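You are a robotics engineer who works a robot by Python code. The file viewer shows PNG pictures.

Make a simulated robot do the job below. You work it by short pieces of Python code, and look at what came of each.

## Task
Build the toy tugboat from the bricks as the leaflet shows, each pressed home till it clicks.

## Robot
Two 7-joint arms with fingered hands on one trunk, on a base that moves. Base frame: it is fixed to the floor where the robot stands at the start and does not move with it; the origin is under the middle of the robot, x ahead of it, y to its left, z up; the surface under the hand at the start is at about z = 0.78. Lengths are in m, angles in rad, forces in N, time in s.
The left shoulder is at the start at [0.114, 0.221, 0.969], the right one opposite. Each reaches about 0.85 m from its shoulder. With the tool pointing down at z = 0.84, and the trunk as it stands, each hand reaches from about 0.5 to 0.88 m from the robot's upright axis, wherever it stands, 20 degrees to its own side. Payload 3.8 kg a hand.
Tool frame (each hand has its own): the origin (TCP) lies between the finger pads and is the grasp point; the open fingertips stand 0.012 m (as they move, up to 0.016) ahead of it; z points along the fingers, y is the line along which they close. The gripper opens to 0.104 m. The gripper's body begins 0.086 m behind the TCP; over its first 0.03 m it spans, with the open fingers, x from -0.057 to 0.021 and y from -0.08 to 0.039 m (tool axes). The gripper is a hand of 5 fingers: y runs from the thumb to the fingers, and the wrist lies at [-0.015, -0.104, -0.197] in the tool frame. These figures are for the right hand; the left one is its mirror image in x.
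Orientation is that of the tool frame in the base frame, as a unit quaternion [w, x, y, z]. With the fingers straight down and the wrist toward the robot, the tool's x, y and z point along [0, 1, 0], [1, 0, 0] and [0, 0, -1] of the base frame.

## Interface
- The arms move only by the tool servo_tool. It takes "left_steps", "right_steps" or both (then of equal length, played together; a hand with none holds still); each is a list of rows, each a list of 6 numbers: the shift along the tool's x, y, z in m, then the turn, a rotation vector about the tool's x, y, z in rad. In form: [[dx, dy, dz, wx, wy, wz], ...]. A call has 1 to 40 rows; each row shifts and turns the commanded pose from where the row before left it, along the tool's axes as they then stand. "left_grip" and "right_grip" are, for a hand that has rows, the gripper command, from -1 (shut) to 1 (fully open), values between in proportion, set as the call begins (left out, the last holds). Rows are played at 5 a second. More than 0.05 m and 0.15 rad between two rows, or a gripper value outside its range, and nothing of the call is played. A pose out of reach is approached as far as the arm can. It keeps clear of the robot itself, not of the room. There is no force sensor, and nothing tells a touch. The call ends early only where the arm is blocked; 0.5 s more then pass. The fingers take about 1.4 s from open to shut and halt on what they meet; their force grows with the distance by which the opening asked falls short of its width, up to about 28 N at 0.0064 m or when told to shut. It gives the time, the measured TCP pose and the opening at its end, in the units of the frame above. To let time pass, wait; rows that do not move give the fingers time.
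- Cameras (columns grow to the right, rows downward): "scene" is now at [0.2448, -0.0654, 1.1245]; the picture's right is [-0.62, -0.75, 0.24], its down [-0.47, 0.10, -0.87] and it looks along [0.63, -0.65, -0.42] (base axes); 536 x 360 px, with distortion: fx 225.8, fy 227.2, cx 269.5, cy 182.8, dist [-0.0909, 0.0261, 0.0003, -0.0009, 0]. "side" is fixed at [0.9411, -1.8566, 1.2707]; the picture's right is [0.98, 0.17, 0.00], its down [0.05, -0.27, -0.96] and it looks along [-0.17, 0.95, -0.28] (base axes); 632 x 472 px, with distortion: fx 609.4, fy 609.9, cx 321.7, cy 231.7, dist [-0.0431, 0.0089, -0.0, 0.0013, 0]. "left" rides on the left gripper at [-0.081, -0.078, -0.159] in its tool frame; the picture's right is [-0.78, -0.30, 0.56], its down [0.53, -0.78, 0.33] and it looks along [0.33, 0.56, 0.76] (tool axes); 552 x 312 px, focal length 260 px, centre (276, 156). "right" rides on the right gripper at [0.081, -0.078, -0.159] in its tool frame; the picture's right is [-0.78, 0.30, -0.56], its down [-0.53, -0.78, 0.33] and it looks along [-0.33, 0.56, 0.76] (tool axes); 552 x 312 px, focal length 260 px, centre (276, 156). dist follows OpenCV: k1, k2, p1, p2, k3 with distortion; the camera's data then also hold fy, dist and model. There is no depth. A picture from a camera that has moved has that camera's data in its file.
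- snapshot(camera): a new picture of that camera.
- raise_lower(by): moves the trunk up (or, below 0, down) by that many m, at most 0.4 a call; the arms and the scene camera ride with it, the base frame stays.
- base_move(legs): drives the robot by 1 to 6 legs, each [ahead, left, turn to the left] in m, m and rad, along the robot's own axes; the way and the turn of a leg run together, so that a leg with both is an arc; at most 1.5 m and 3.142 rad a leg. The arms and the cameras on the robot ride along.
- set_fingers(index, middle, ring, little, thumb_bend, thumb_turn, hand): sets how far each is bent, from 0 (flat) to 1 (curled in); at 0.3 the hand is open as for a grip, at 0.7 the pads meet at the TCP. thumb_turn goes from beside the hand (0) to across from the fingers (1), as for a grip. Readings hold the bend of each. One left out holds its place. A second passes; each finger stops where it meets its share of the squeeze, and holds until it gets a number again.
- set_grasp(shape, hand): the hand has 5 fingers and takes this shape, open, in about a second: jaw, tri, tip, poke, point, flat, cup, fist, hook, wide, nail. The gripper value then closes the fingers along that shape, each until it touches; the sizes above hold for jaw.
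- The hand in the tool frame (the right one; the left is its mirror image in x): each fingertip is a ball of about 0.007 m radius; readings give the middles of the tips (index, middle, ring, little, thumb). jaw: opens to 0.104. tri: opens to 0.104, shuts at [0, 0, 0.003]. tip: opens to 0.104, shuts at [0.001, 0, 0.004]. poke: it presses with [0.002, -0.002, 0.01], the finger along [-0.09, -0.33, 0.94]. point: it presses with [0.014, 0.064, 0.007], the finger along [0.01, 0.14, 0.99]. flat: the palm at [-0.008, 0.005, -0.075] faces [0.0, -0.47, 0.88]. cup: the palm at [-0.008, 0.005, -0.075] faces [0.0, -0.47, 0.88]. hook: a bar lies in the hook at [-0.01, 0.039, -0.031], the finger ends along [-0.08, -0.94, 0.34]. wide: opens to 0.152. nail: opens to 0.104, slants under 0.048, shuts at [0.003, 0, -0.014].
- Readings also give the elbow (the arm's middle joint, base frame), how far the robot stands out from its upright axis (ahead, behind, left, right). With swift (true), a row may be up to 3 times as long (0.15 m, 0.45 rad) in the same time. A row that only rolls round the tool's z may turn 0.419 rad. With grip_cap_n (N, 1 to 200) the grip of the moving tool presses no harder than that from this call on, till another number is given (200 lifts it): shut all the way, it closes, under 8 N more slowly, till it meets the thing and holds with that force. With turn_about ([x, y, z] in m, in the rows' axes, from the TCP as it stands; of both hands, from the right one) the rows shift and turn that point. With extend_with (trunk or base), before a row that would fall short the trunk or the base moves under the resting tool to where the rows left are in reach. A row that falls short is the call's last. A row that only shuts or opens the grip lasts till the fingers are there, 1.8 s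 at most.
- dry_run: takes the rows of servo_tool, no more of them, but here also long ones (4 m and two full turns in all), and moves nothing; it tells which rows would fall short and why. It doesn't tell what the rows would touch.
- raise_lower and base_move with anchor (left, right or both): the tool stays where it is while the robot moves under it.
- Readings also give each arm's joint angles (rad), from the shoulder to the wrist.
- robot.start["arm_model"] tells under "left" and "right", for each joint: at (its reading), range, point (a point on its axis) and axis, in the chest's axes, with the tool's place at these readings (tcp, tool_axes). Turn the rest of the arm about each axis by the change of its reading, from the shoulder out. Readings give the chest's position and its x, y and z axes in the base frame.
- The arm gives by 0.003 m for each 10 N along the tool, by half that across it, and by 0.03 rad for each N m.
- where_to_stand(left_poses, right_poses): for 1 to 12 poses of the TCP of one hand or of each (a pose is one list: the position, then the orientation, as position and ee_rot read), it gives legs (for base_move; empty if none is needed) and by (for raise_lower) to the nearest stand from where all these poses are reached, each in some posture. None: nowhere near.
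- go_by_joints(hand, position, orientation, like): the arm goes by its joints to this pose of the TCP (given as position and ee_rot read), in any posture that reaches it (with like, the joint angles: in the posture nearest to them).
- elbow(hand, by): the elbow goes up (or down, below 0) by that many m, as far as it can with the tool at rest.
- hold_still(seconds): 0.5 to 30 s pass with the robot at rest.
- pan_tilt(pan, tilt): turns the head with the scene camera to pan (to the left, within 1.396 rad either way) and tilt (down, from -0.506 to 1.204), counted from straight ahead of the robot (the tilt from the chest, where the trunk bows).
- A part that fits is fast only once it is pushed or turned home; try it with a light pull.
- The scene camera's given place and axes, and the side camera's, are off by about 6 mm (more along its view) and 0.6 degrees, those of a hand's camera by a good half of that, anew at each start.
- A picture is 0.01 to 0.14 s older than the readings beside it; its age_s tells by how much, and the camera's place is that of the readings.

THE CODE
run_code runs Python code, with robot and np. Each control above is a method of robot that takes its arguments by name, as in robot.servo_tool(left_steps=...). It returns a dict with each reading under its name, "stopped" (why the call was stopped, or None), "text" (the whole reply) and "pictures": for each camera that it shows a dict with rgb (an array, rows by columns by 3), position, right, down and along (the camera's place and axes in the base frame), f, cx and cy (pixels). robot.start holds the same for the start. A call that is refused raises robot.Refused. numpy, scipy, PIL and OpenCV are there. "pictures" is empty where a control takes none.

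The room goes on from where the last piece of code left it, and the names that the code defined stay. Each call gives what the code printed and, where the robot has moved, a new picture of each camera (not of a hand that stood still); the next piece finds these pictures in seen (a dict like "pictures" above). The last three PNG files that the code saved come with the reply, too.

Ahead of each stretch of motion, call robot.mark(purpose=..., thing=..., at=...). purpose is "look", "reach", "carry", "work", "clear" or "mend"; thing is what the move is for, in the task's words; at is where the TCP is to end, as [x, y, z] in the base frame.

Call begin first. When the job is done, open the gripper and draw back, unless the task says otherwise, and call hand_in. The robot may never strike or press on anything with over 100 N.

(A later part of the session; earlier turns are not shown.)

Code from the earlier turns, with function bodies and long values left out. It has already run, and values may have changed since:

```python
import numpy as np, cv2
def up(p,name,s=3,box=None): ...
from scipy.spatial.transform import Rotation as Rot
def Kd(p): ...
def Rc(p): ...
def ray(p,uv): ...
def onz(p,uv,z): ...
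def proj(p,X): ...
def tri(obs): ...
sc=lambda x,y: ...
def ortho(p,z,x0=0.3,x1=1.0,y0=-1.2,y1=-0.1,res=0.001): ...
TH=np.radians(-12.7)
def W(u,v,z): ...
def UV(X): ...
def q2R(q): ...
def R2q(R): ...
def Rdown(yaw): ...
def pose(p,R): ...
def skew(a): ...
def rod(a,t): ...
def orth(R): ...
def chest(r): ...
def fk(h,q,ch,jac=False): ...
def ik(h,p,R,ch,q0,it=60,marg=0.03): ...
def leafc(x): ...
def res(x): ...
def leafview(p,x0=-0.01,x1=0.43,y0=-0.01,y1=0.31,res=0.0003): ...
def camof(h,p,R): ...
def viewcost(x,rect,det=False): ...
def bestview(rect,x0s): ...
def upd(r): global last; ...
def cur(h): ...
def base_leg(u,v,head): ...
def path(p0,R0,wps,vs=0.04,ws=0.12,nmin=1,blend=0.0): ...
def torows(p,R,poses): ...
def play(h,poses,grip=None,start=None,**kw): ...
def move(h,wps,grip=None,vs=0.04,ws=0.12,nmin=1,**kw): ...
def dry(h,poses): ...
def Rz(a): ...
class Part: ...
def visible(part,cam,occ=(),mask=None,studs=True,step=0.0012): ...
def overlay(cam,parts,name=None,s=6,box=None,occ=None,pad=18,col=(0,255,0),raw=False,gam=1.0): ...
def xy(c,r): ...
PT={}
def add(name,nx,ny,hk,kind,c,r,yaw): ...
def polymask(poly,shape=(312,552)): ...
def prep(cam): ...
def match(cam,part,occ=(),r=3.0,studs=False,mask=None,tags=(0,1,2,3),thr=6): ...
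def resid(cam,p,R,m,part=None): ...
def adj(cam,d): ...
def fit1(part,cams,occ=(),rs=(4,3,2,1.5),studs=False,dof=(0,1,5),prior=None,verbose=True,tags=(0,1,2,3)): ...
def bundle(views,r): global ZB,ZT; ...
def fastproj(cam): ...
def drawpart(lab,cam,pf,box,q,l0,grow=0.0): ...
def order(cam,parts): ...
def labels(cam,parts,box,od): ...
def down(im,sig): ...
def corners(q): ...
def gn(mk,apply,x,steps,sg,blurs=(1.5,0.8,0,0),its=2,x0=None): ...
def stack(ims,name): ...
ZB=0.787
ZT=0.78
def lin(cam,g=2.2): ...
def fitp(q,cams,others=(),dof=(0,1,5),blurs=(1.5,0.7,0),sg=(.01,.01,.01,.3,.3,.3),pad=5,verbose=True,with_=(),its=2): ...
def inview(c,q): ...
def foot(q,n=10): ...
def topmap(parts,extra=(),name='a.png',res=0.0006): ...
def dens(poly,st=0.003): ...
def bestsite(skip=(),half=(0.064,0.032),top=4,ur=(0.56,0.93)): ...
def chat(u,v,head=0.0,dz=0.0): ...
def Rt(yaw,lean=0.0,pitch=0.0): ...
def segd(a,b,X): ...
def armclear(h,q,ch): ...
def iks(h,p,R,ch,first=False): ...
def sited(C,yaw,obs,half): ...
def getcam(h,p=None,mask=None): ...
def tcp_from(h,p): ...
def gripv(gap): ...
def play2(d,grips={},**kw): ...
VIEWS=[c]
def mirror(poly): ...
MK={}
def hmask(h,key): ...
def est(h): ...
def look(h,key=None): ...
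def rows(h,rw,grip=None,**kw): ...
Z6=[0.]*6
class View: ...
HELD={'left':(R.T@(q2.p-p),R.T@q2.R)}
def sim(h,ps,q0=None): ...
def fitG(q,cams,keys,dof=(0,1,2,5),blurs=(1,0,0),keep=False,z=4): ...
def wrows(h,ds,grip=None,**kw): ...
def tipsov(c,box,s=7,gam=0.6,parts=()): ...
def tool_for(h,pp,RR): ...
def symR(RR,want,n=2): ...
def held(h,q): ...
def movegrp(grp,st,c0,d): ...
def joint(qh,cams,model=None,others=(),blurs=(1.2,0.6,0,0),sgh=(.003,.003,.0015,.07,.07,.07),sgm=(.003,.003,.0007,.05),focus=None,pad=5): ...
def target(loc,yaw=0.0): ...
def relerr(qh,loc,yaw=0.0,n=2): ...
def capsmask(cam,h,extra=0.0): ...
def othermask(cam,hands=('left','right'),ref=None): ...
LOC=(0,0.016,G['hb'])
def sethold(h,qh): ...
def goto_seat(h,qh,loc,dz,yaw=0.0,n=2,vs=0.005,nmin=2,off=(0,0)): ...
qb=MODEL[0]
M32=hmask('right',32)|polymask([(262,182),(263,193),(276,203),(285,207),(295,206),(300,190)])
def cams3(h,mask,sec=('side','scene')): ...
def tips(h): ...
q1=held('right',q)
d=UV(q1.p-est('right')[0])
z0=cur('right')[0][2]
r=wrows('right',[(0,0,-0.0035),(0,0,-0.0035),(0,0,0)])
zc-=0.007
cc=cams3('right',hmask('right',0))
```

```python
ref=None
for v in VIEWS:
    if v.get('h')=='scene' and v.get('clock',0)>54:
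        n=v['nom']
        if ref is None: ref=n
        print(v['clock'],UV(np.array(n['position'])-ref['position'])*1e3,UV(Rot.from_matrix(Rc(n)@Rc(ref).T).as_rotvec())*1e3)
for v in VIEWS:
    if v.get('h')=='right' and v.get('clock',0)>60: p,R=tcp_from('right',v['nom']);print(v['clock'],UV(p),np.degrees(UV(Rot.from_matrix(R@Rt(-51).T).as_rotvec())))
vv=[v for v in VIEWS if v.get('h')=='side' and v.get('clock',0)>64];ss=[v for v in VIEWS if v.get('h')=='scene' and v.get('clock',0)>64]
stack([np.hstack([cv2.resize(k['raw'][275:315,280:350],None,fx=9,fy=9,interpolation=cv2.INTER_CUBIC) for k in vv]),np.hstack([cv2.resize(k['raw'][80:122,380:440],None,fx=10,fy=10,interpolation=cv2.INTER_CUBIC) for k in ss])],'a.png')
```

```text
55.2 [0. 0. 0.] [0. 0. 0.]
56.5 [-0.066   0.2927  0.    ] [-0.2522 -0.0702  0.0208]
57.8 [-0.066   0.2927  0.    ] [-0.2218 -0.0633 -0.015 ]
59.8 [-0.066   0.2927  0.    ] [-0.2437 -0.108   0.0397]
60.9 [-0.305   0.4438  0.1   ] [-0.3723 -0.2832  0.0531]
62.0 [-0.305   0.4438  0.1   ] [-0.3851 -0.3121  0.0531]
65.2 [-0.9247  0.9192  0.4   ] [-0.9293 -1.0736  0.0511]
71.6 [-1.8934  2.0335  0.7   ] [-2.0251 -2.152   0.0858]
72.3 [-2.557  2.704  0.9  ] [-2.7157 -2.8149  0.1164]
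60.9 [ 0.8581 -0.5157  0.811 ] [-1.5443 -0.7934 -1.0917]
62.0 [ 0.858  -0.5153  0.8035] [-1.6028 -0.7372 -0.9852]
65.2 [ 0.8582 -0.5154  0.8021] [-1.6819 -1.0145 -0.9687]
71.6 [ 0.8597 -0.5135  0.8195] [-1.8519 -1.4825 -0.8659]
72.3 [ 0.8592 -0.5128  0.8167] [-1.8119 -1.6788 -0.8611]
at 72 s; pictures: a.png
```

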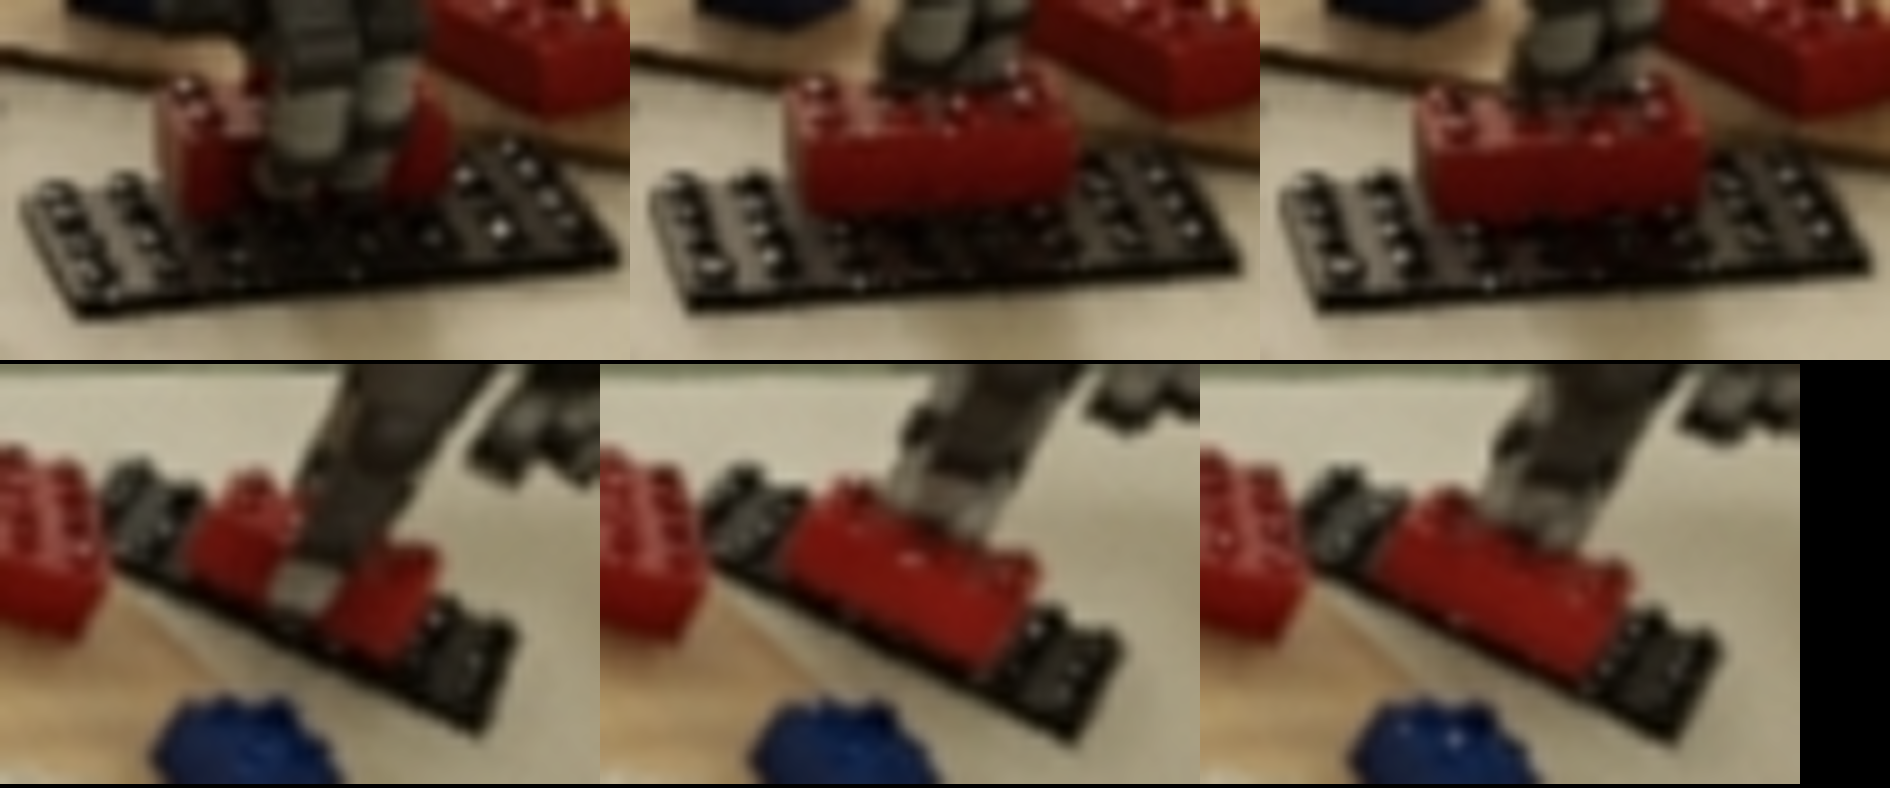

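```python
def tilt(ref_):
    n=look('scene')['nom'];return np.linalg.norm(Rot.from_matrix(Rc(n)@Rc(ref_).T).as_rotvec()[:2])*1e3
r=wrows('right',[(0,0,-0.0035),(0,0,0)]);zc-=0.0035;print('cmd',round(zc,4),'lag mm',round((cur('right')[0][2]-zc)*1e3,1),tips('right'),tilt(ref))
cc=cams3('right',hmask('right',0));print(UV(est('right')[0]))
vs=joint(q1,cc,others=[PT['redD']],sgh=(.003,.003,.004,.07,.07,.07));relerr(q1,LOC)
overlay(dict(cc[0],rgb=cc[0]['raw']),[qb,q1],'a.png',5,(150,120,340,305),raw=True,gam=0.6);
```

```text
right at [ 0.8598 -0.5126  0.8176] gap 0.0002 t 72.8
cmd 0.8009 lag mm 16.7 [[9.4, 1.0, 3.2], [-9.5, 0.4, 1.8], [0.4, 1.1, -0.7]] 4.946439110129572
[ 0.859  -0.5123  0.8164]
model [ 0.866  -0.5285  0.7793] 34.14 moved [ 0.03  0.28 -0.33] -0.02 | held moved [ 0.02  0.21 -0.61] [-0.09 -0.07 -0.1 ] sd [0.05 0.06 0.11] [0.13 0.16 0.11] cams [-0.6  0.1 -2.7 -0.6] [0.33, 0.65, 0.48]
redC vs seat (model axes) mm [-0.27  0.05  0.63] deg [-0.4   0.73 -0.  ]
at 73 s; pictures: scene, side, a.png
```

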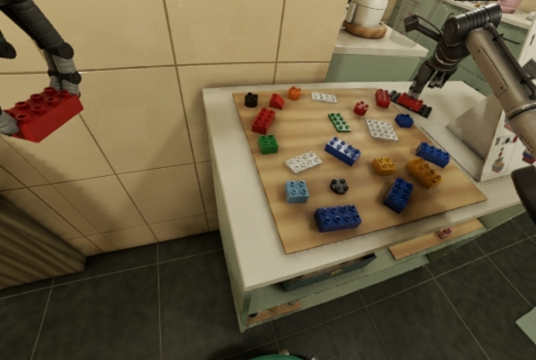

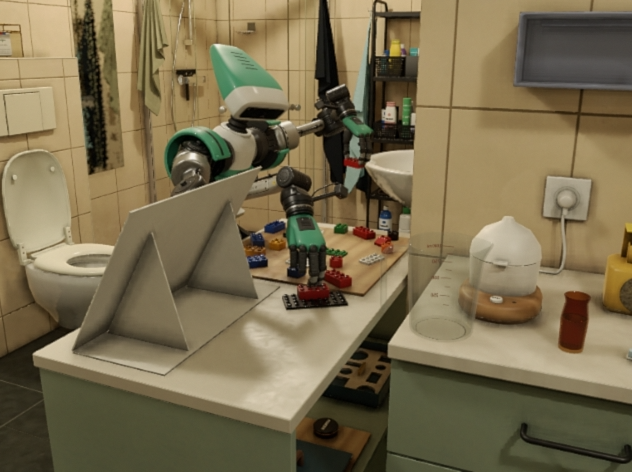

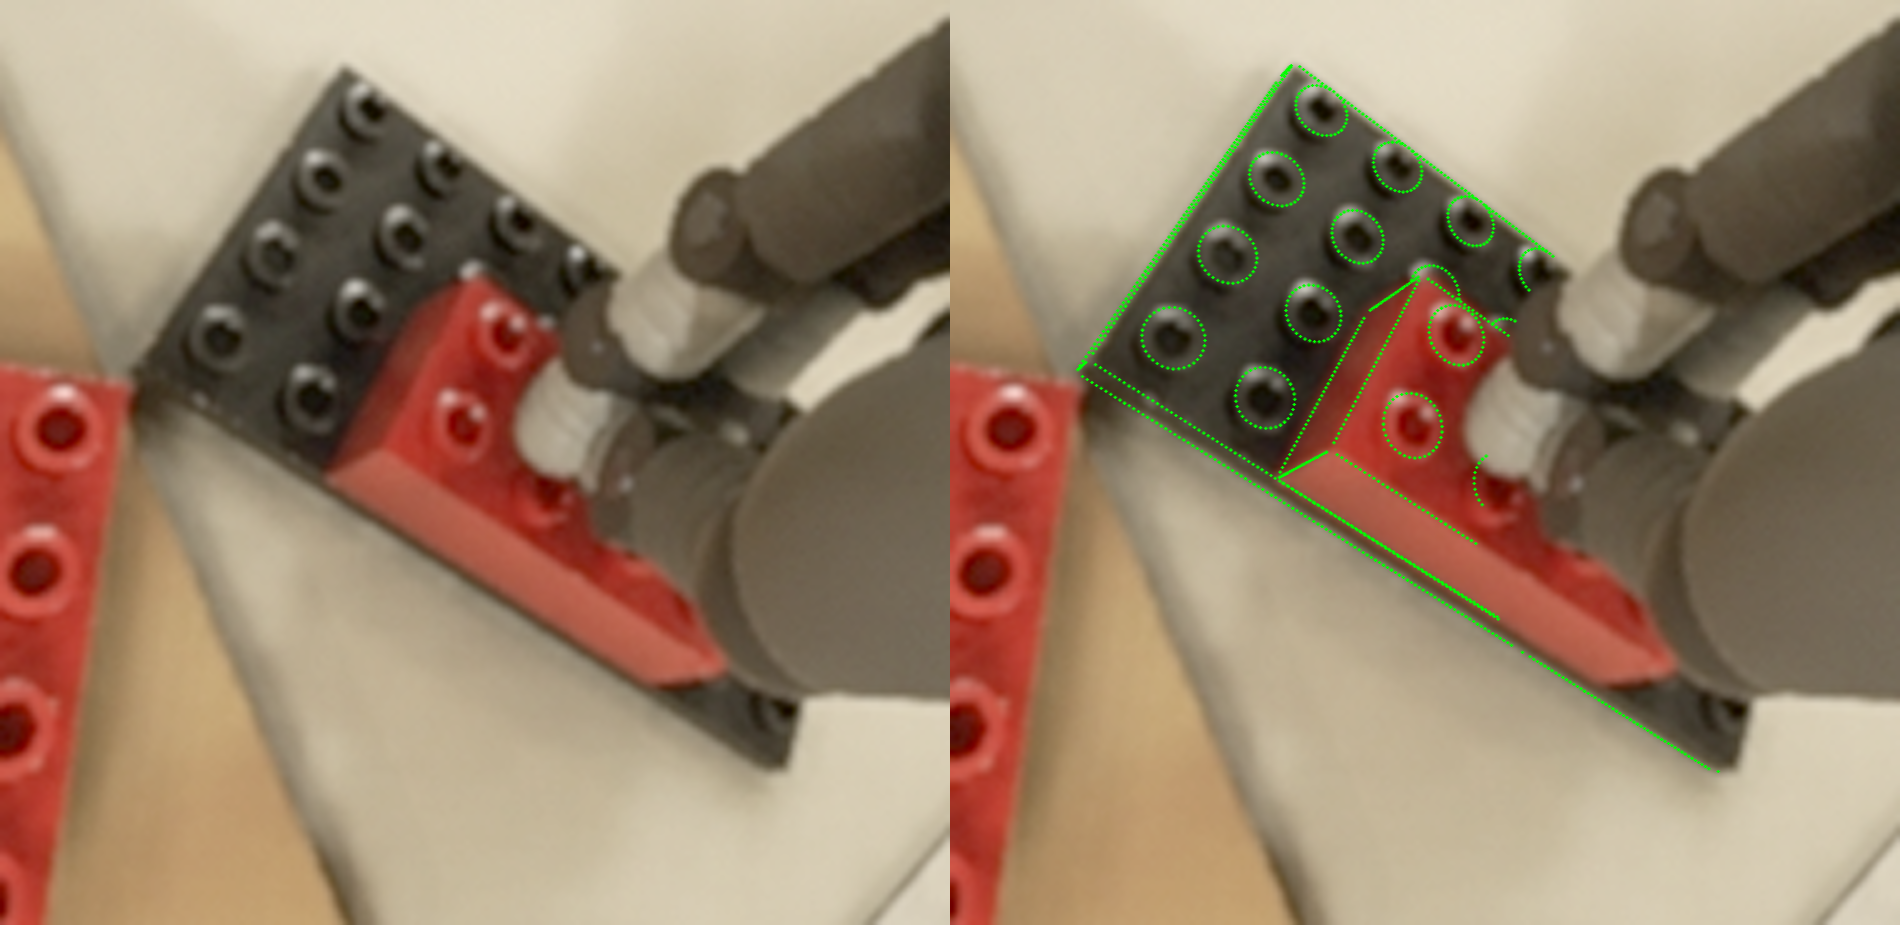

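```python
qb.p[2]=ZT;q1.p,TR=target(LOC);q1.R=symR(TR,q1.R);PT['redC']=q1;MODEL=[qb,q1]
p,R=est('right');pc=np.r_[p[:2],0.8009-0.0012]
wrows('right',[(0,0,0.009),(0,0,0.012),(0,0,0.006)])
st=est('right');print(UV(st[0]))
Rg=Rt(np.degrees(qb.yaw-TH)-90);pg=q1.p+[0,0,0.017]+Rg@[0,0.001,0]
robot.mark(purpose='reach',thing='red 2x4 brick on the base plate',at=list(pg))
pa=np.r_[pg[:2],st[0][2]]
r=play('right',[((st[0]+pa)/2,st[1]),(pa,Rg),(pa,Rg)]+path(pa,Rg,[(pg,Rg)],vs=0.008,nmin=4),gripv(0.044),start=st)
rows('right',[Z6],gripv(0.016));print(tips('right'))
c=look('right');c['mask']=M32;joint(None,[c],sgm=(.003,.003,.0003,.05));p,R=est('right');print(R.T@(q1.p-p)*1e3)
robot.mark(purpose='carry',thing='black base plate with the first red brick',at=list(W(0.775,-0.152,0.811)))
wrows('right',[(0,0,0.004),(0,0,0.006)])
cc=cams3('right',M32)
stack([np.hstack([cv2.resize(k['raw'][110:305,150:340],None,fx=4,fy=4,interpolation=cv2.INTER_CUBIC) for k in(c,cc[0])]),cv2.resize(cc[1]['raw'][265:315,270:360],None,fx=9,fy=9,interpolation=cv2.INTER_CUBIC)],'a.png')
```

```text
right at [ 0.8584 -0.5153  0.827 ] gap 0.0002 t 74.1
[ 0.8595 -0.5166  0.8272]
right at [ 0.8574 -0.5126  0.8022] err mm [-0.2  3.5 -1.2] deg [-0.47 -0.08  0.46] gap 0.0423 t 77.1
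right at [ 0.8576 -0.5126  0.8018] gap 0.0243 t 78.5
[[9.6, 20.8, 3.7], [-8.4, 20.9, 2.9], [0.4, -19.4, 2.9]]
model [ 0.8653 -0.5282  0.7799] 36.55 moved [-0.72  0.26 -0.13] 2.41 | held moved [0. 0. 0.] [0. 0. 0.] sd [3.  3.  1.5] [4.01 4.01 4.01] cams [] [0.35]
[-2.2072  0.4567 15.6654]
right at [ 0.858  -0.5132  0.8135] gap 0.0243 t 79.4
at 80 s; pictures: scene, right, left, side, a.png
```

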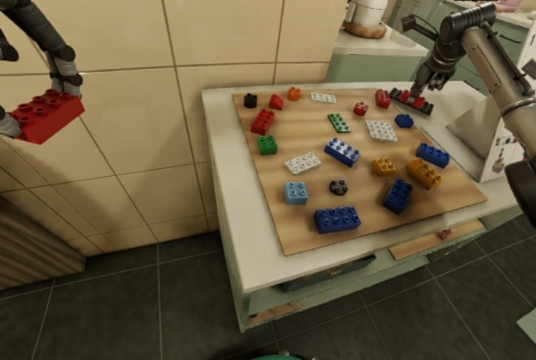

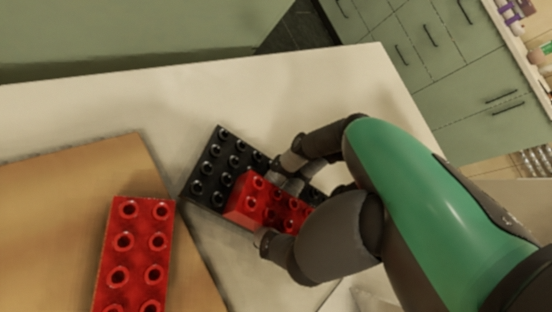

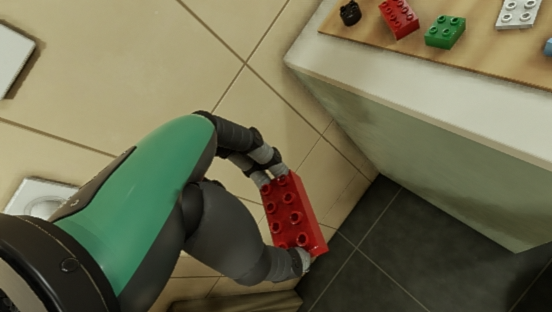

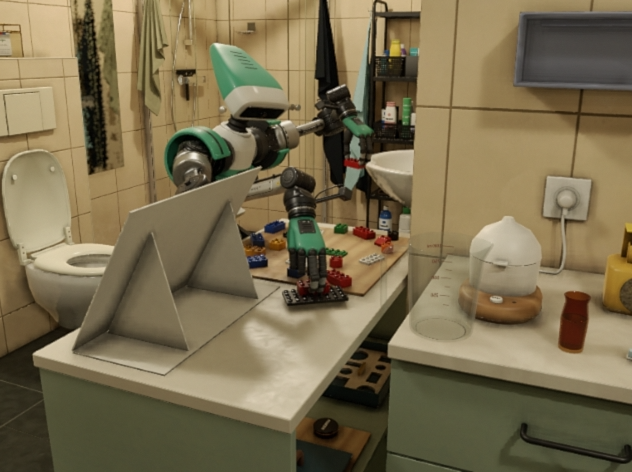

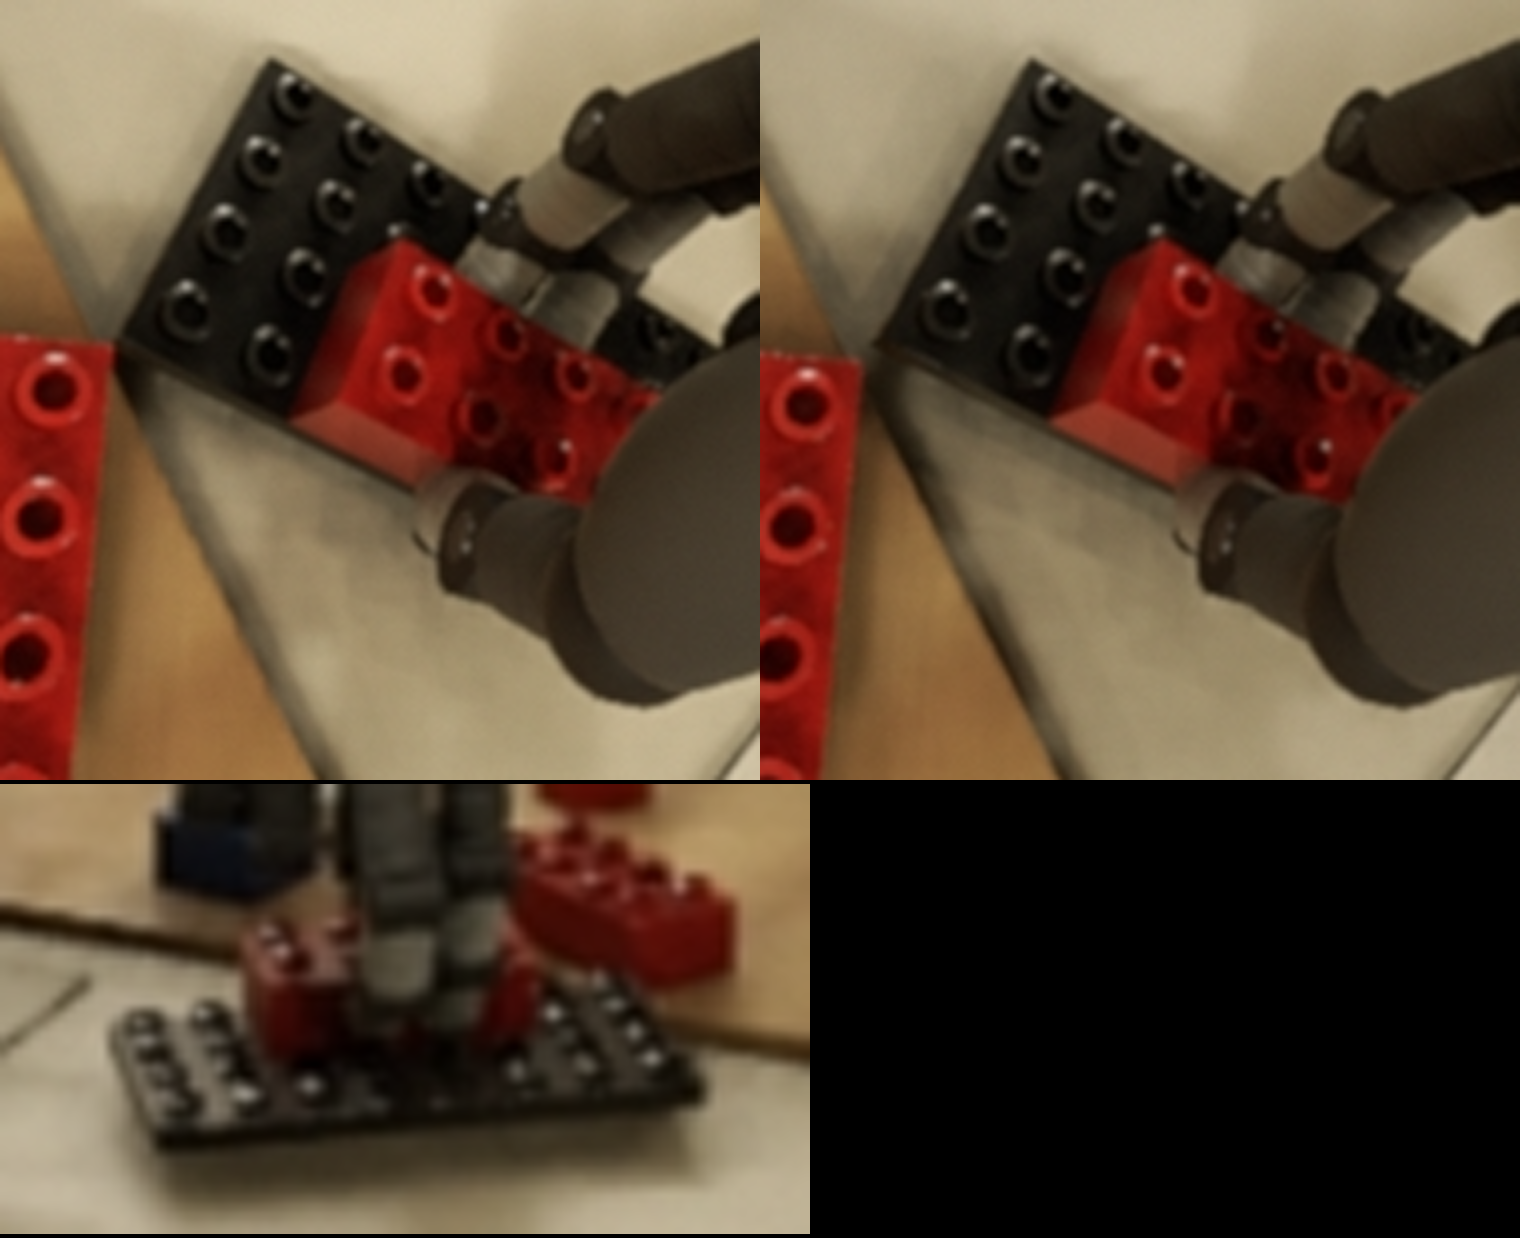

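```python
p,R=tcp_from('right',c['nom']);HELD['right']=(R.T@(qb.p-p),R.T@qb.R);REL={'redC':(qb.R.T@(q1.p-qb.p),qb.R.T@q1.R)}
def setmodel(p,R):
    b=MODEL[0];b.p=np.array(p,float);b.R=R.copy()
    for a in MODEL[1:]: a.p=b.p+R@REL[a.name][0];a.R=R@REL[a.name][1]
S1p,S1R=W(0.788,-0.142,ZB),Rz(TH+np.radians(126))
ph,Rh=tool_for('right',S1p+[0,0,0.012],S1R);st=est('right')
ps=path(*st,[(st[0]+[0,0,0.035],st[1]),(W(0.84,-0.42,0.868),Rt(-42)),(W(0.79,-0.22,0.868),Rt(25)),(ph+[0,0,0.028],Rh),(ph,Rh)],vs=0.03,ws=0.11)
print(sim('right',ps)[0][:,:3].T);dry('right',ps)
r=play('right',ps,start=st);print(tips('right'),UV(r['right_elbow']))
p,R=est('right');setmodel(p+R@HELD['right'][0],R@HELD['right'][1])
c=look('right');c['mask']=M32;joint(None,[c],sgm=(.003,.003,.0003,.05))
for n in('redA','slope','gplate','whiteA','blueD','green2'):
    if inview(c,PT[n]): fitp(PT[n].copy(),c,MODEL,blurs=(1,0))
overlay(dict(c,rgb=c['raw']),MODEL+[PT[n] for n in('redA','slope','gplate','whiteA','blueD','green2')],'a.png',3,(0,0,420,312),gam=0.8);
```

```text
[[0.     0.     0.     0.0001 0.     0.     0.     0.     0.     0.     0.     0.     0.     0.     0.     0.     0.     0.     0.     0.    ]
 [0.0332 0.0292 0.0321 0.049  0.0683 0.0791 0.0888 0.0981 0.1068 0.1149 0.1224 0.1301 0.1382 0.1416 0.1418 0.143  0.1479 0.1452 0.1468 0.1479]
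 [0.0352 0.0293 0.0373 0.0637 0.0889 0.0997 0.1078 0.114  0.119  0.1234 0.1278 0.133  0.1396 0.1484 0.1602 0.1777 0.2098 0.2306 0.2305 0.2305]]
every row is in reach
right fingertips at the last pose, as now bent (base frame): [[0.738, -0.301, 0.817], [0.745, -0.317, 0.818], [0.726, -0.342, 0.886], [0.729, -0.353, 0.891], [0.704, -0.324, 0.819]]
right at [ 0.7737 -0.1497  0.8232] err mm [0.4 0.1 2.1] deg [ 0.22  0.11 -0.2 ] gap 0.0241 t 83.9
[[9.6, 20.8, 3.7], [-8.4, 20.9, 2.9], [1.3, -20.3, 2.5]] [ 0.4288 -0.3775  0.8967]
model [ 0.787  -0.1435  0.8   ] 123.86 moved [-0.1   0.07  0.29] -1.88 | held moved [0. 0. 0.] [0. 0. 0.] sd [3.  3.  1.5] [4.01 4.01 4.01] cams [] [0.24]
redA uv [ 0.8146 -0.0669  0.787 ] yaw -34.66 | moved mm [-0.97 -2.35  0.  ] deg [0.   0.   0.43] | sd [0.02 0.02 0.05] cost [0.24]
gplate uv [ 0.7947 -0.2425  0.787 ] yaw -4.94 | moved mm [-1.36 -0.83  0.  ] deg [ 0.    0.   -0.27] | sd [0.07 0.07 0.19] cost [1.1]
whiteA uv [ 0.6907 -0.1072  0.787 ] yaw 105.23 | moved mm [-0.6  -0.12  0.  ] deg [0.   0.   0.66] | sd [0.05 0.05 0.14] cost [1.41]
green2 uv [ 0.7434 -0.0531  0.787 ] yaw -0.19 | moved mm [-0.   -1.51  0.  ] deg [ 0.    0.   -0.12] | sd [0.03 0.03 0.15] cost [0.46]
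at 84 s; pictures: scene, right, side, a.png
```

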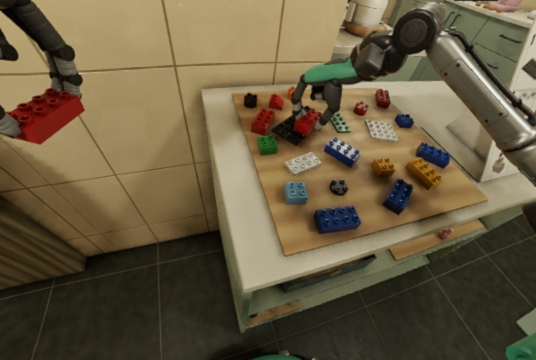

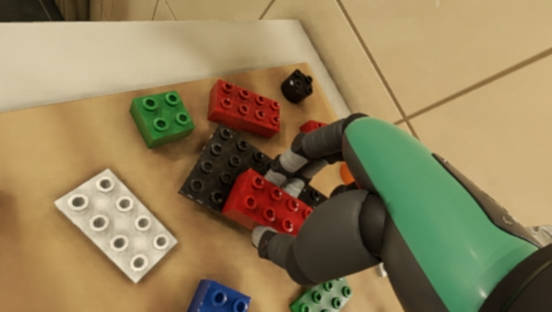

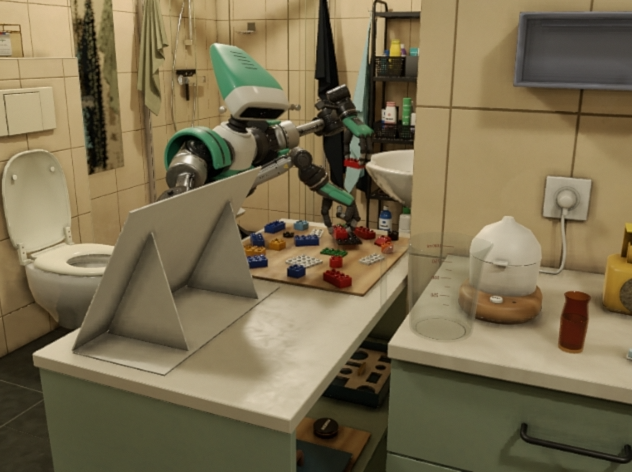

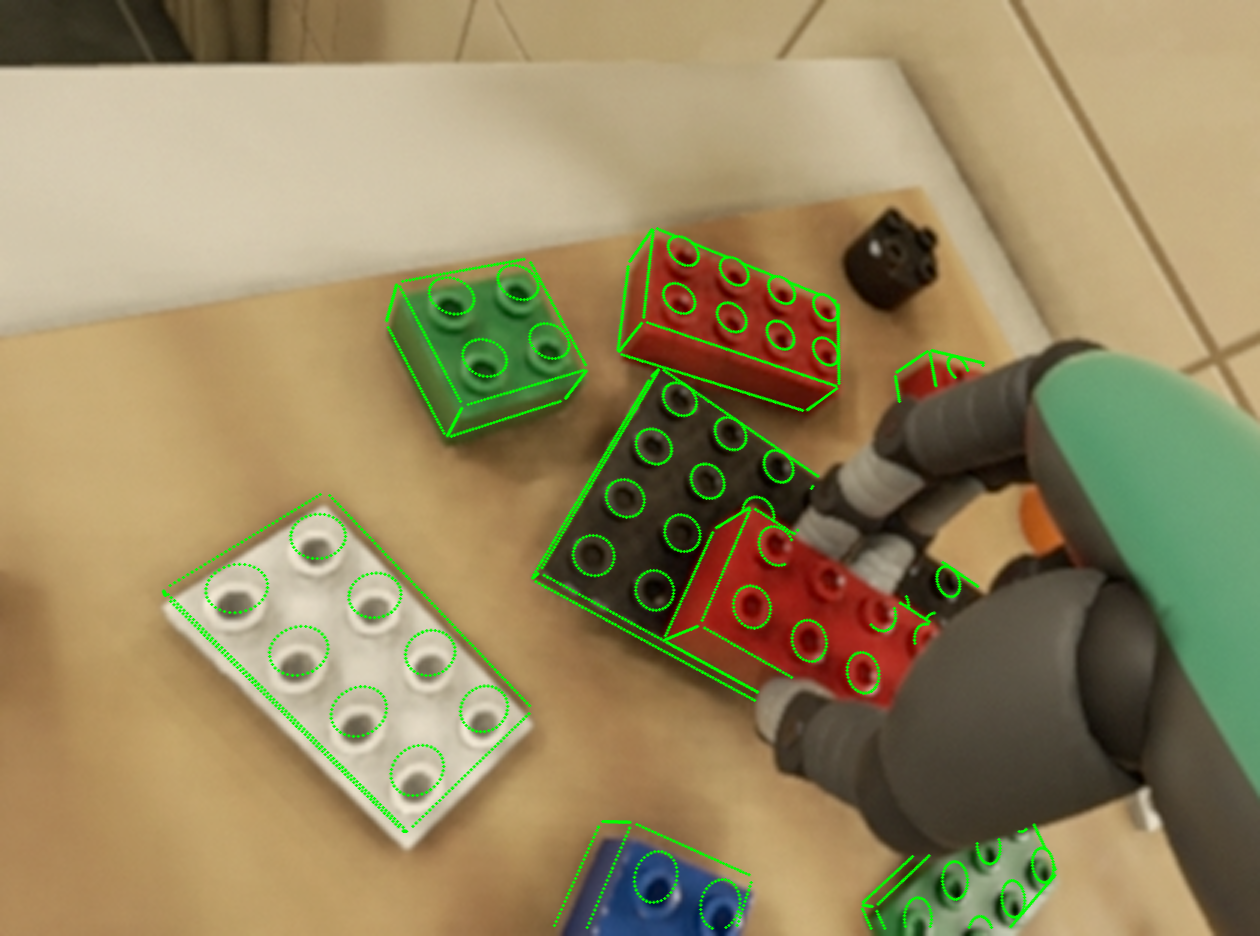

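```python
wrows('right',[(0,0,-0.006),(0,0,-0.005),(0,0,-0.003)])
p,R=est('right');setmodel(np.r_[MODEL[0].p[:2],ZB],Rz(MODEL[0].yaw))
q=PT['redA'];fitp(q,c,MODEL,blurs=(1,0))
Rg=Rt(np.degrees(q.yaw-TH));pg=q.p+[0,0,0.016]
robot.mark(purpose='clear',thing='black base plate with the first red brick',at=list(p+[0,0,0.035]))
wrows('right',[(0,0,0),(0,0,0.002),(0,0,0.012)],gripv(0.045))
st=est('right')
ps=path(*st,[(st[0]+[0,0,0.022],st[1]),((st[0]+pg)/2+[0,0,0.038],Rt(0)),(pg+[0,0,0.035],Rg)]);print(sim('right',ps)[0][-1])
robot.mark(purpose='reach',thing='red 2x4 brick',at=list(pg))
r=play('right',ps,gripv(0.076),start=st);print(UV(r['right_elbow']))
c=look('right',77);fitp(q,c,MODEL,blurs=(1.5,0.7,0))
overlay(dict(c,rgb=c['raw']),MODEL+[q],'a.png',4,(120,90,400,312),gam=0.8);
```

```text
right at [ 0.7748 -0.1504  0.8114] gap 0.0209 t 85.0
redA uv [ 0.8146 -0.0669  0.787 ] yaw -34.67 | moved mm [-0.98 -2.35  0.  ] deg [0.   0.   0.42] | sd [0.02 0.02 0.05] cost [0.25]
right at [ 0.7749 -0.1492  0.8222] gap 0.0449 t 87.2
[ 0.0002  0.1642  0.3673  0.5493 -0.2667  0.8995]
right at [ 0.8154 -0.0671  0.8386] err mm [ 0.8 -0.2  0.6] deg [ 0.19 -0.28 -0.07] gap 0.0758 t 90.5
[ 0.5484 -0.2714  0.9063]
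redA uv [ 0.8154 -0.0654  0.787 ] yaw -34.53 | moved mm [0.76 1.51 0.  ] deg [0.   0.   0.14] | sd [0.02 0.02 0.05] cost [0.33]
at 91 s; pictures: scene, right, left, side, a.png
```

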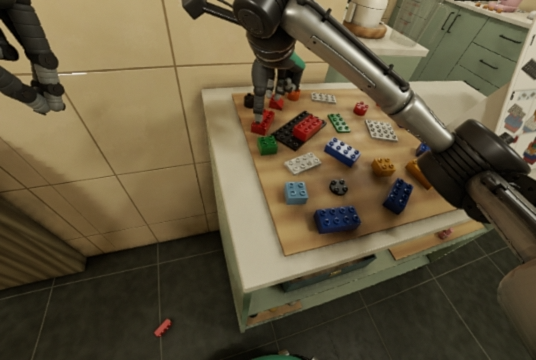

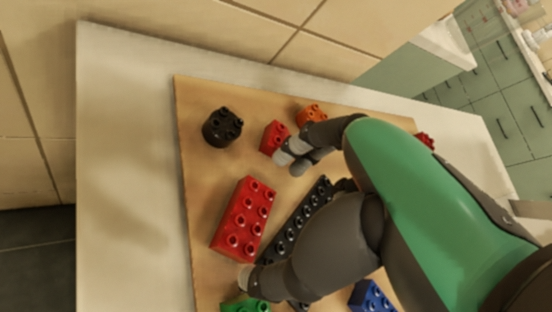

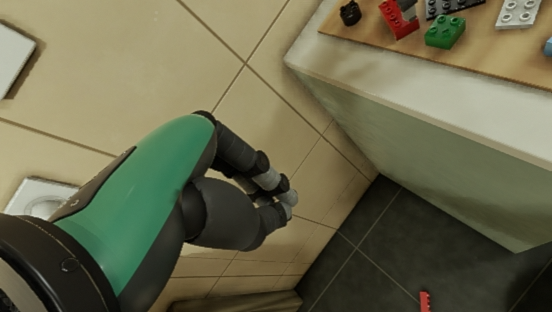

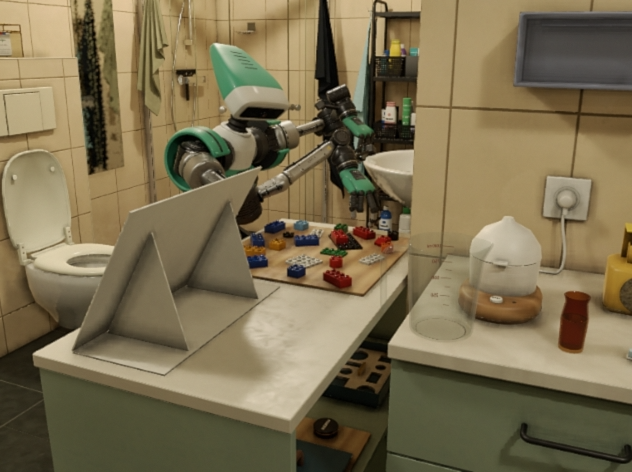

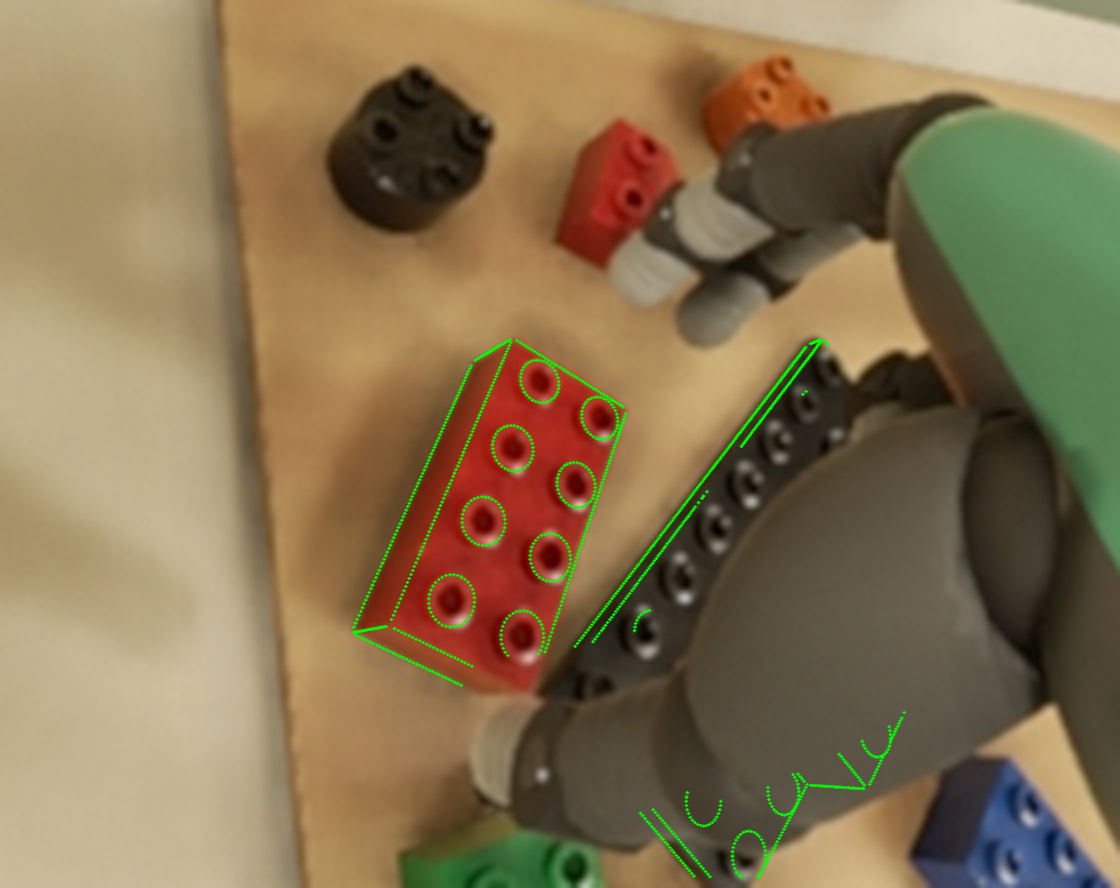

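```python
names=['W','UV','Rt','cur','est','upd','path','play','play2','move','dry','rows','wrows','gripv','base_leg','sim','look','getcam','cams3','hmask','onz','ray','proj','tri','fitp','joint','held','sethold','tool_for','symR','target','relerr','goto_seat','setmodel','overlay','up','stack','tilt','ik','iks','fk','chat','chest','armclear','tips']
from PIL import Image
P={}
for c in ['scene','left','right','side']:
    r=robot.snapshot(camera=c)
    P[c]=r['pictures'][c]
print(r['text'])
def sv(p,name,s=3):
    Image.fromarray(p['rgb']).resize((int(p['rgb'].shape[1]*s),int(p['rgb'].shape[0]*s)),Image.BICUBIC).save(name)
sv(P['scene'],'a.png',3); sv(P['left'],'b.png',3); sv(P['side'],'c.png',2.5)
```

```text
taken
at 91 s; pictures: a.png, b.png, c.png
```

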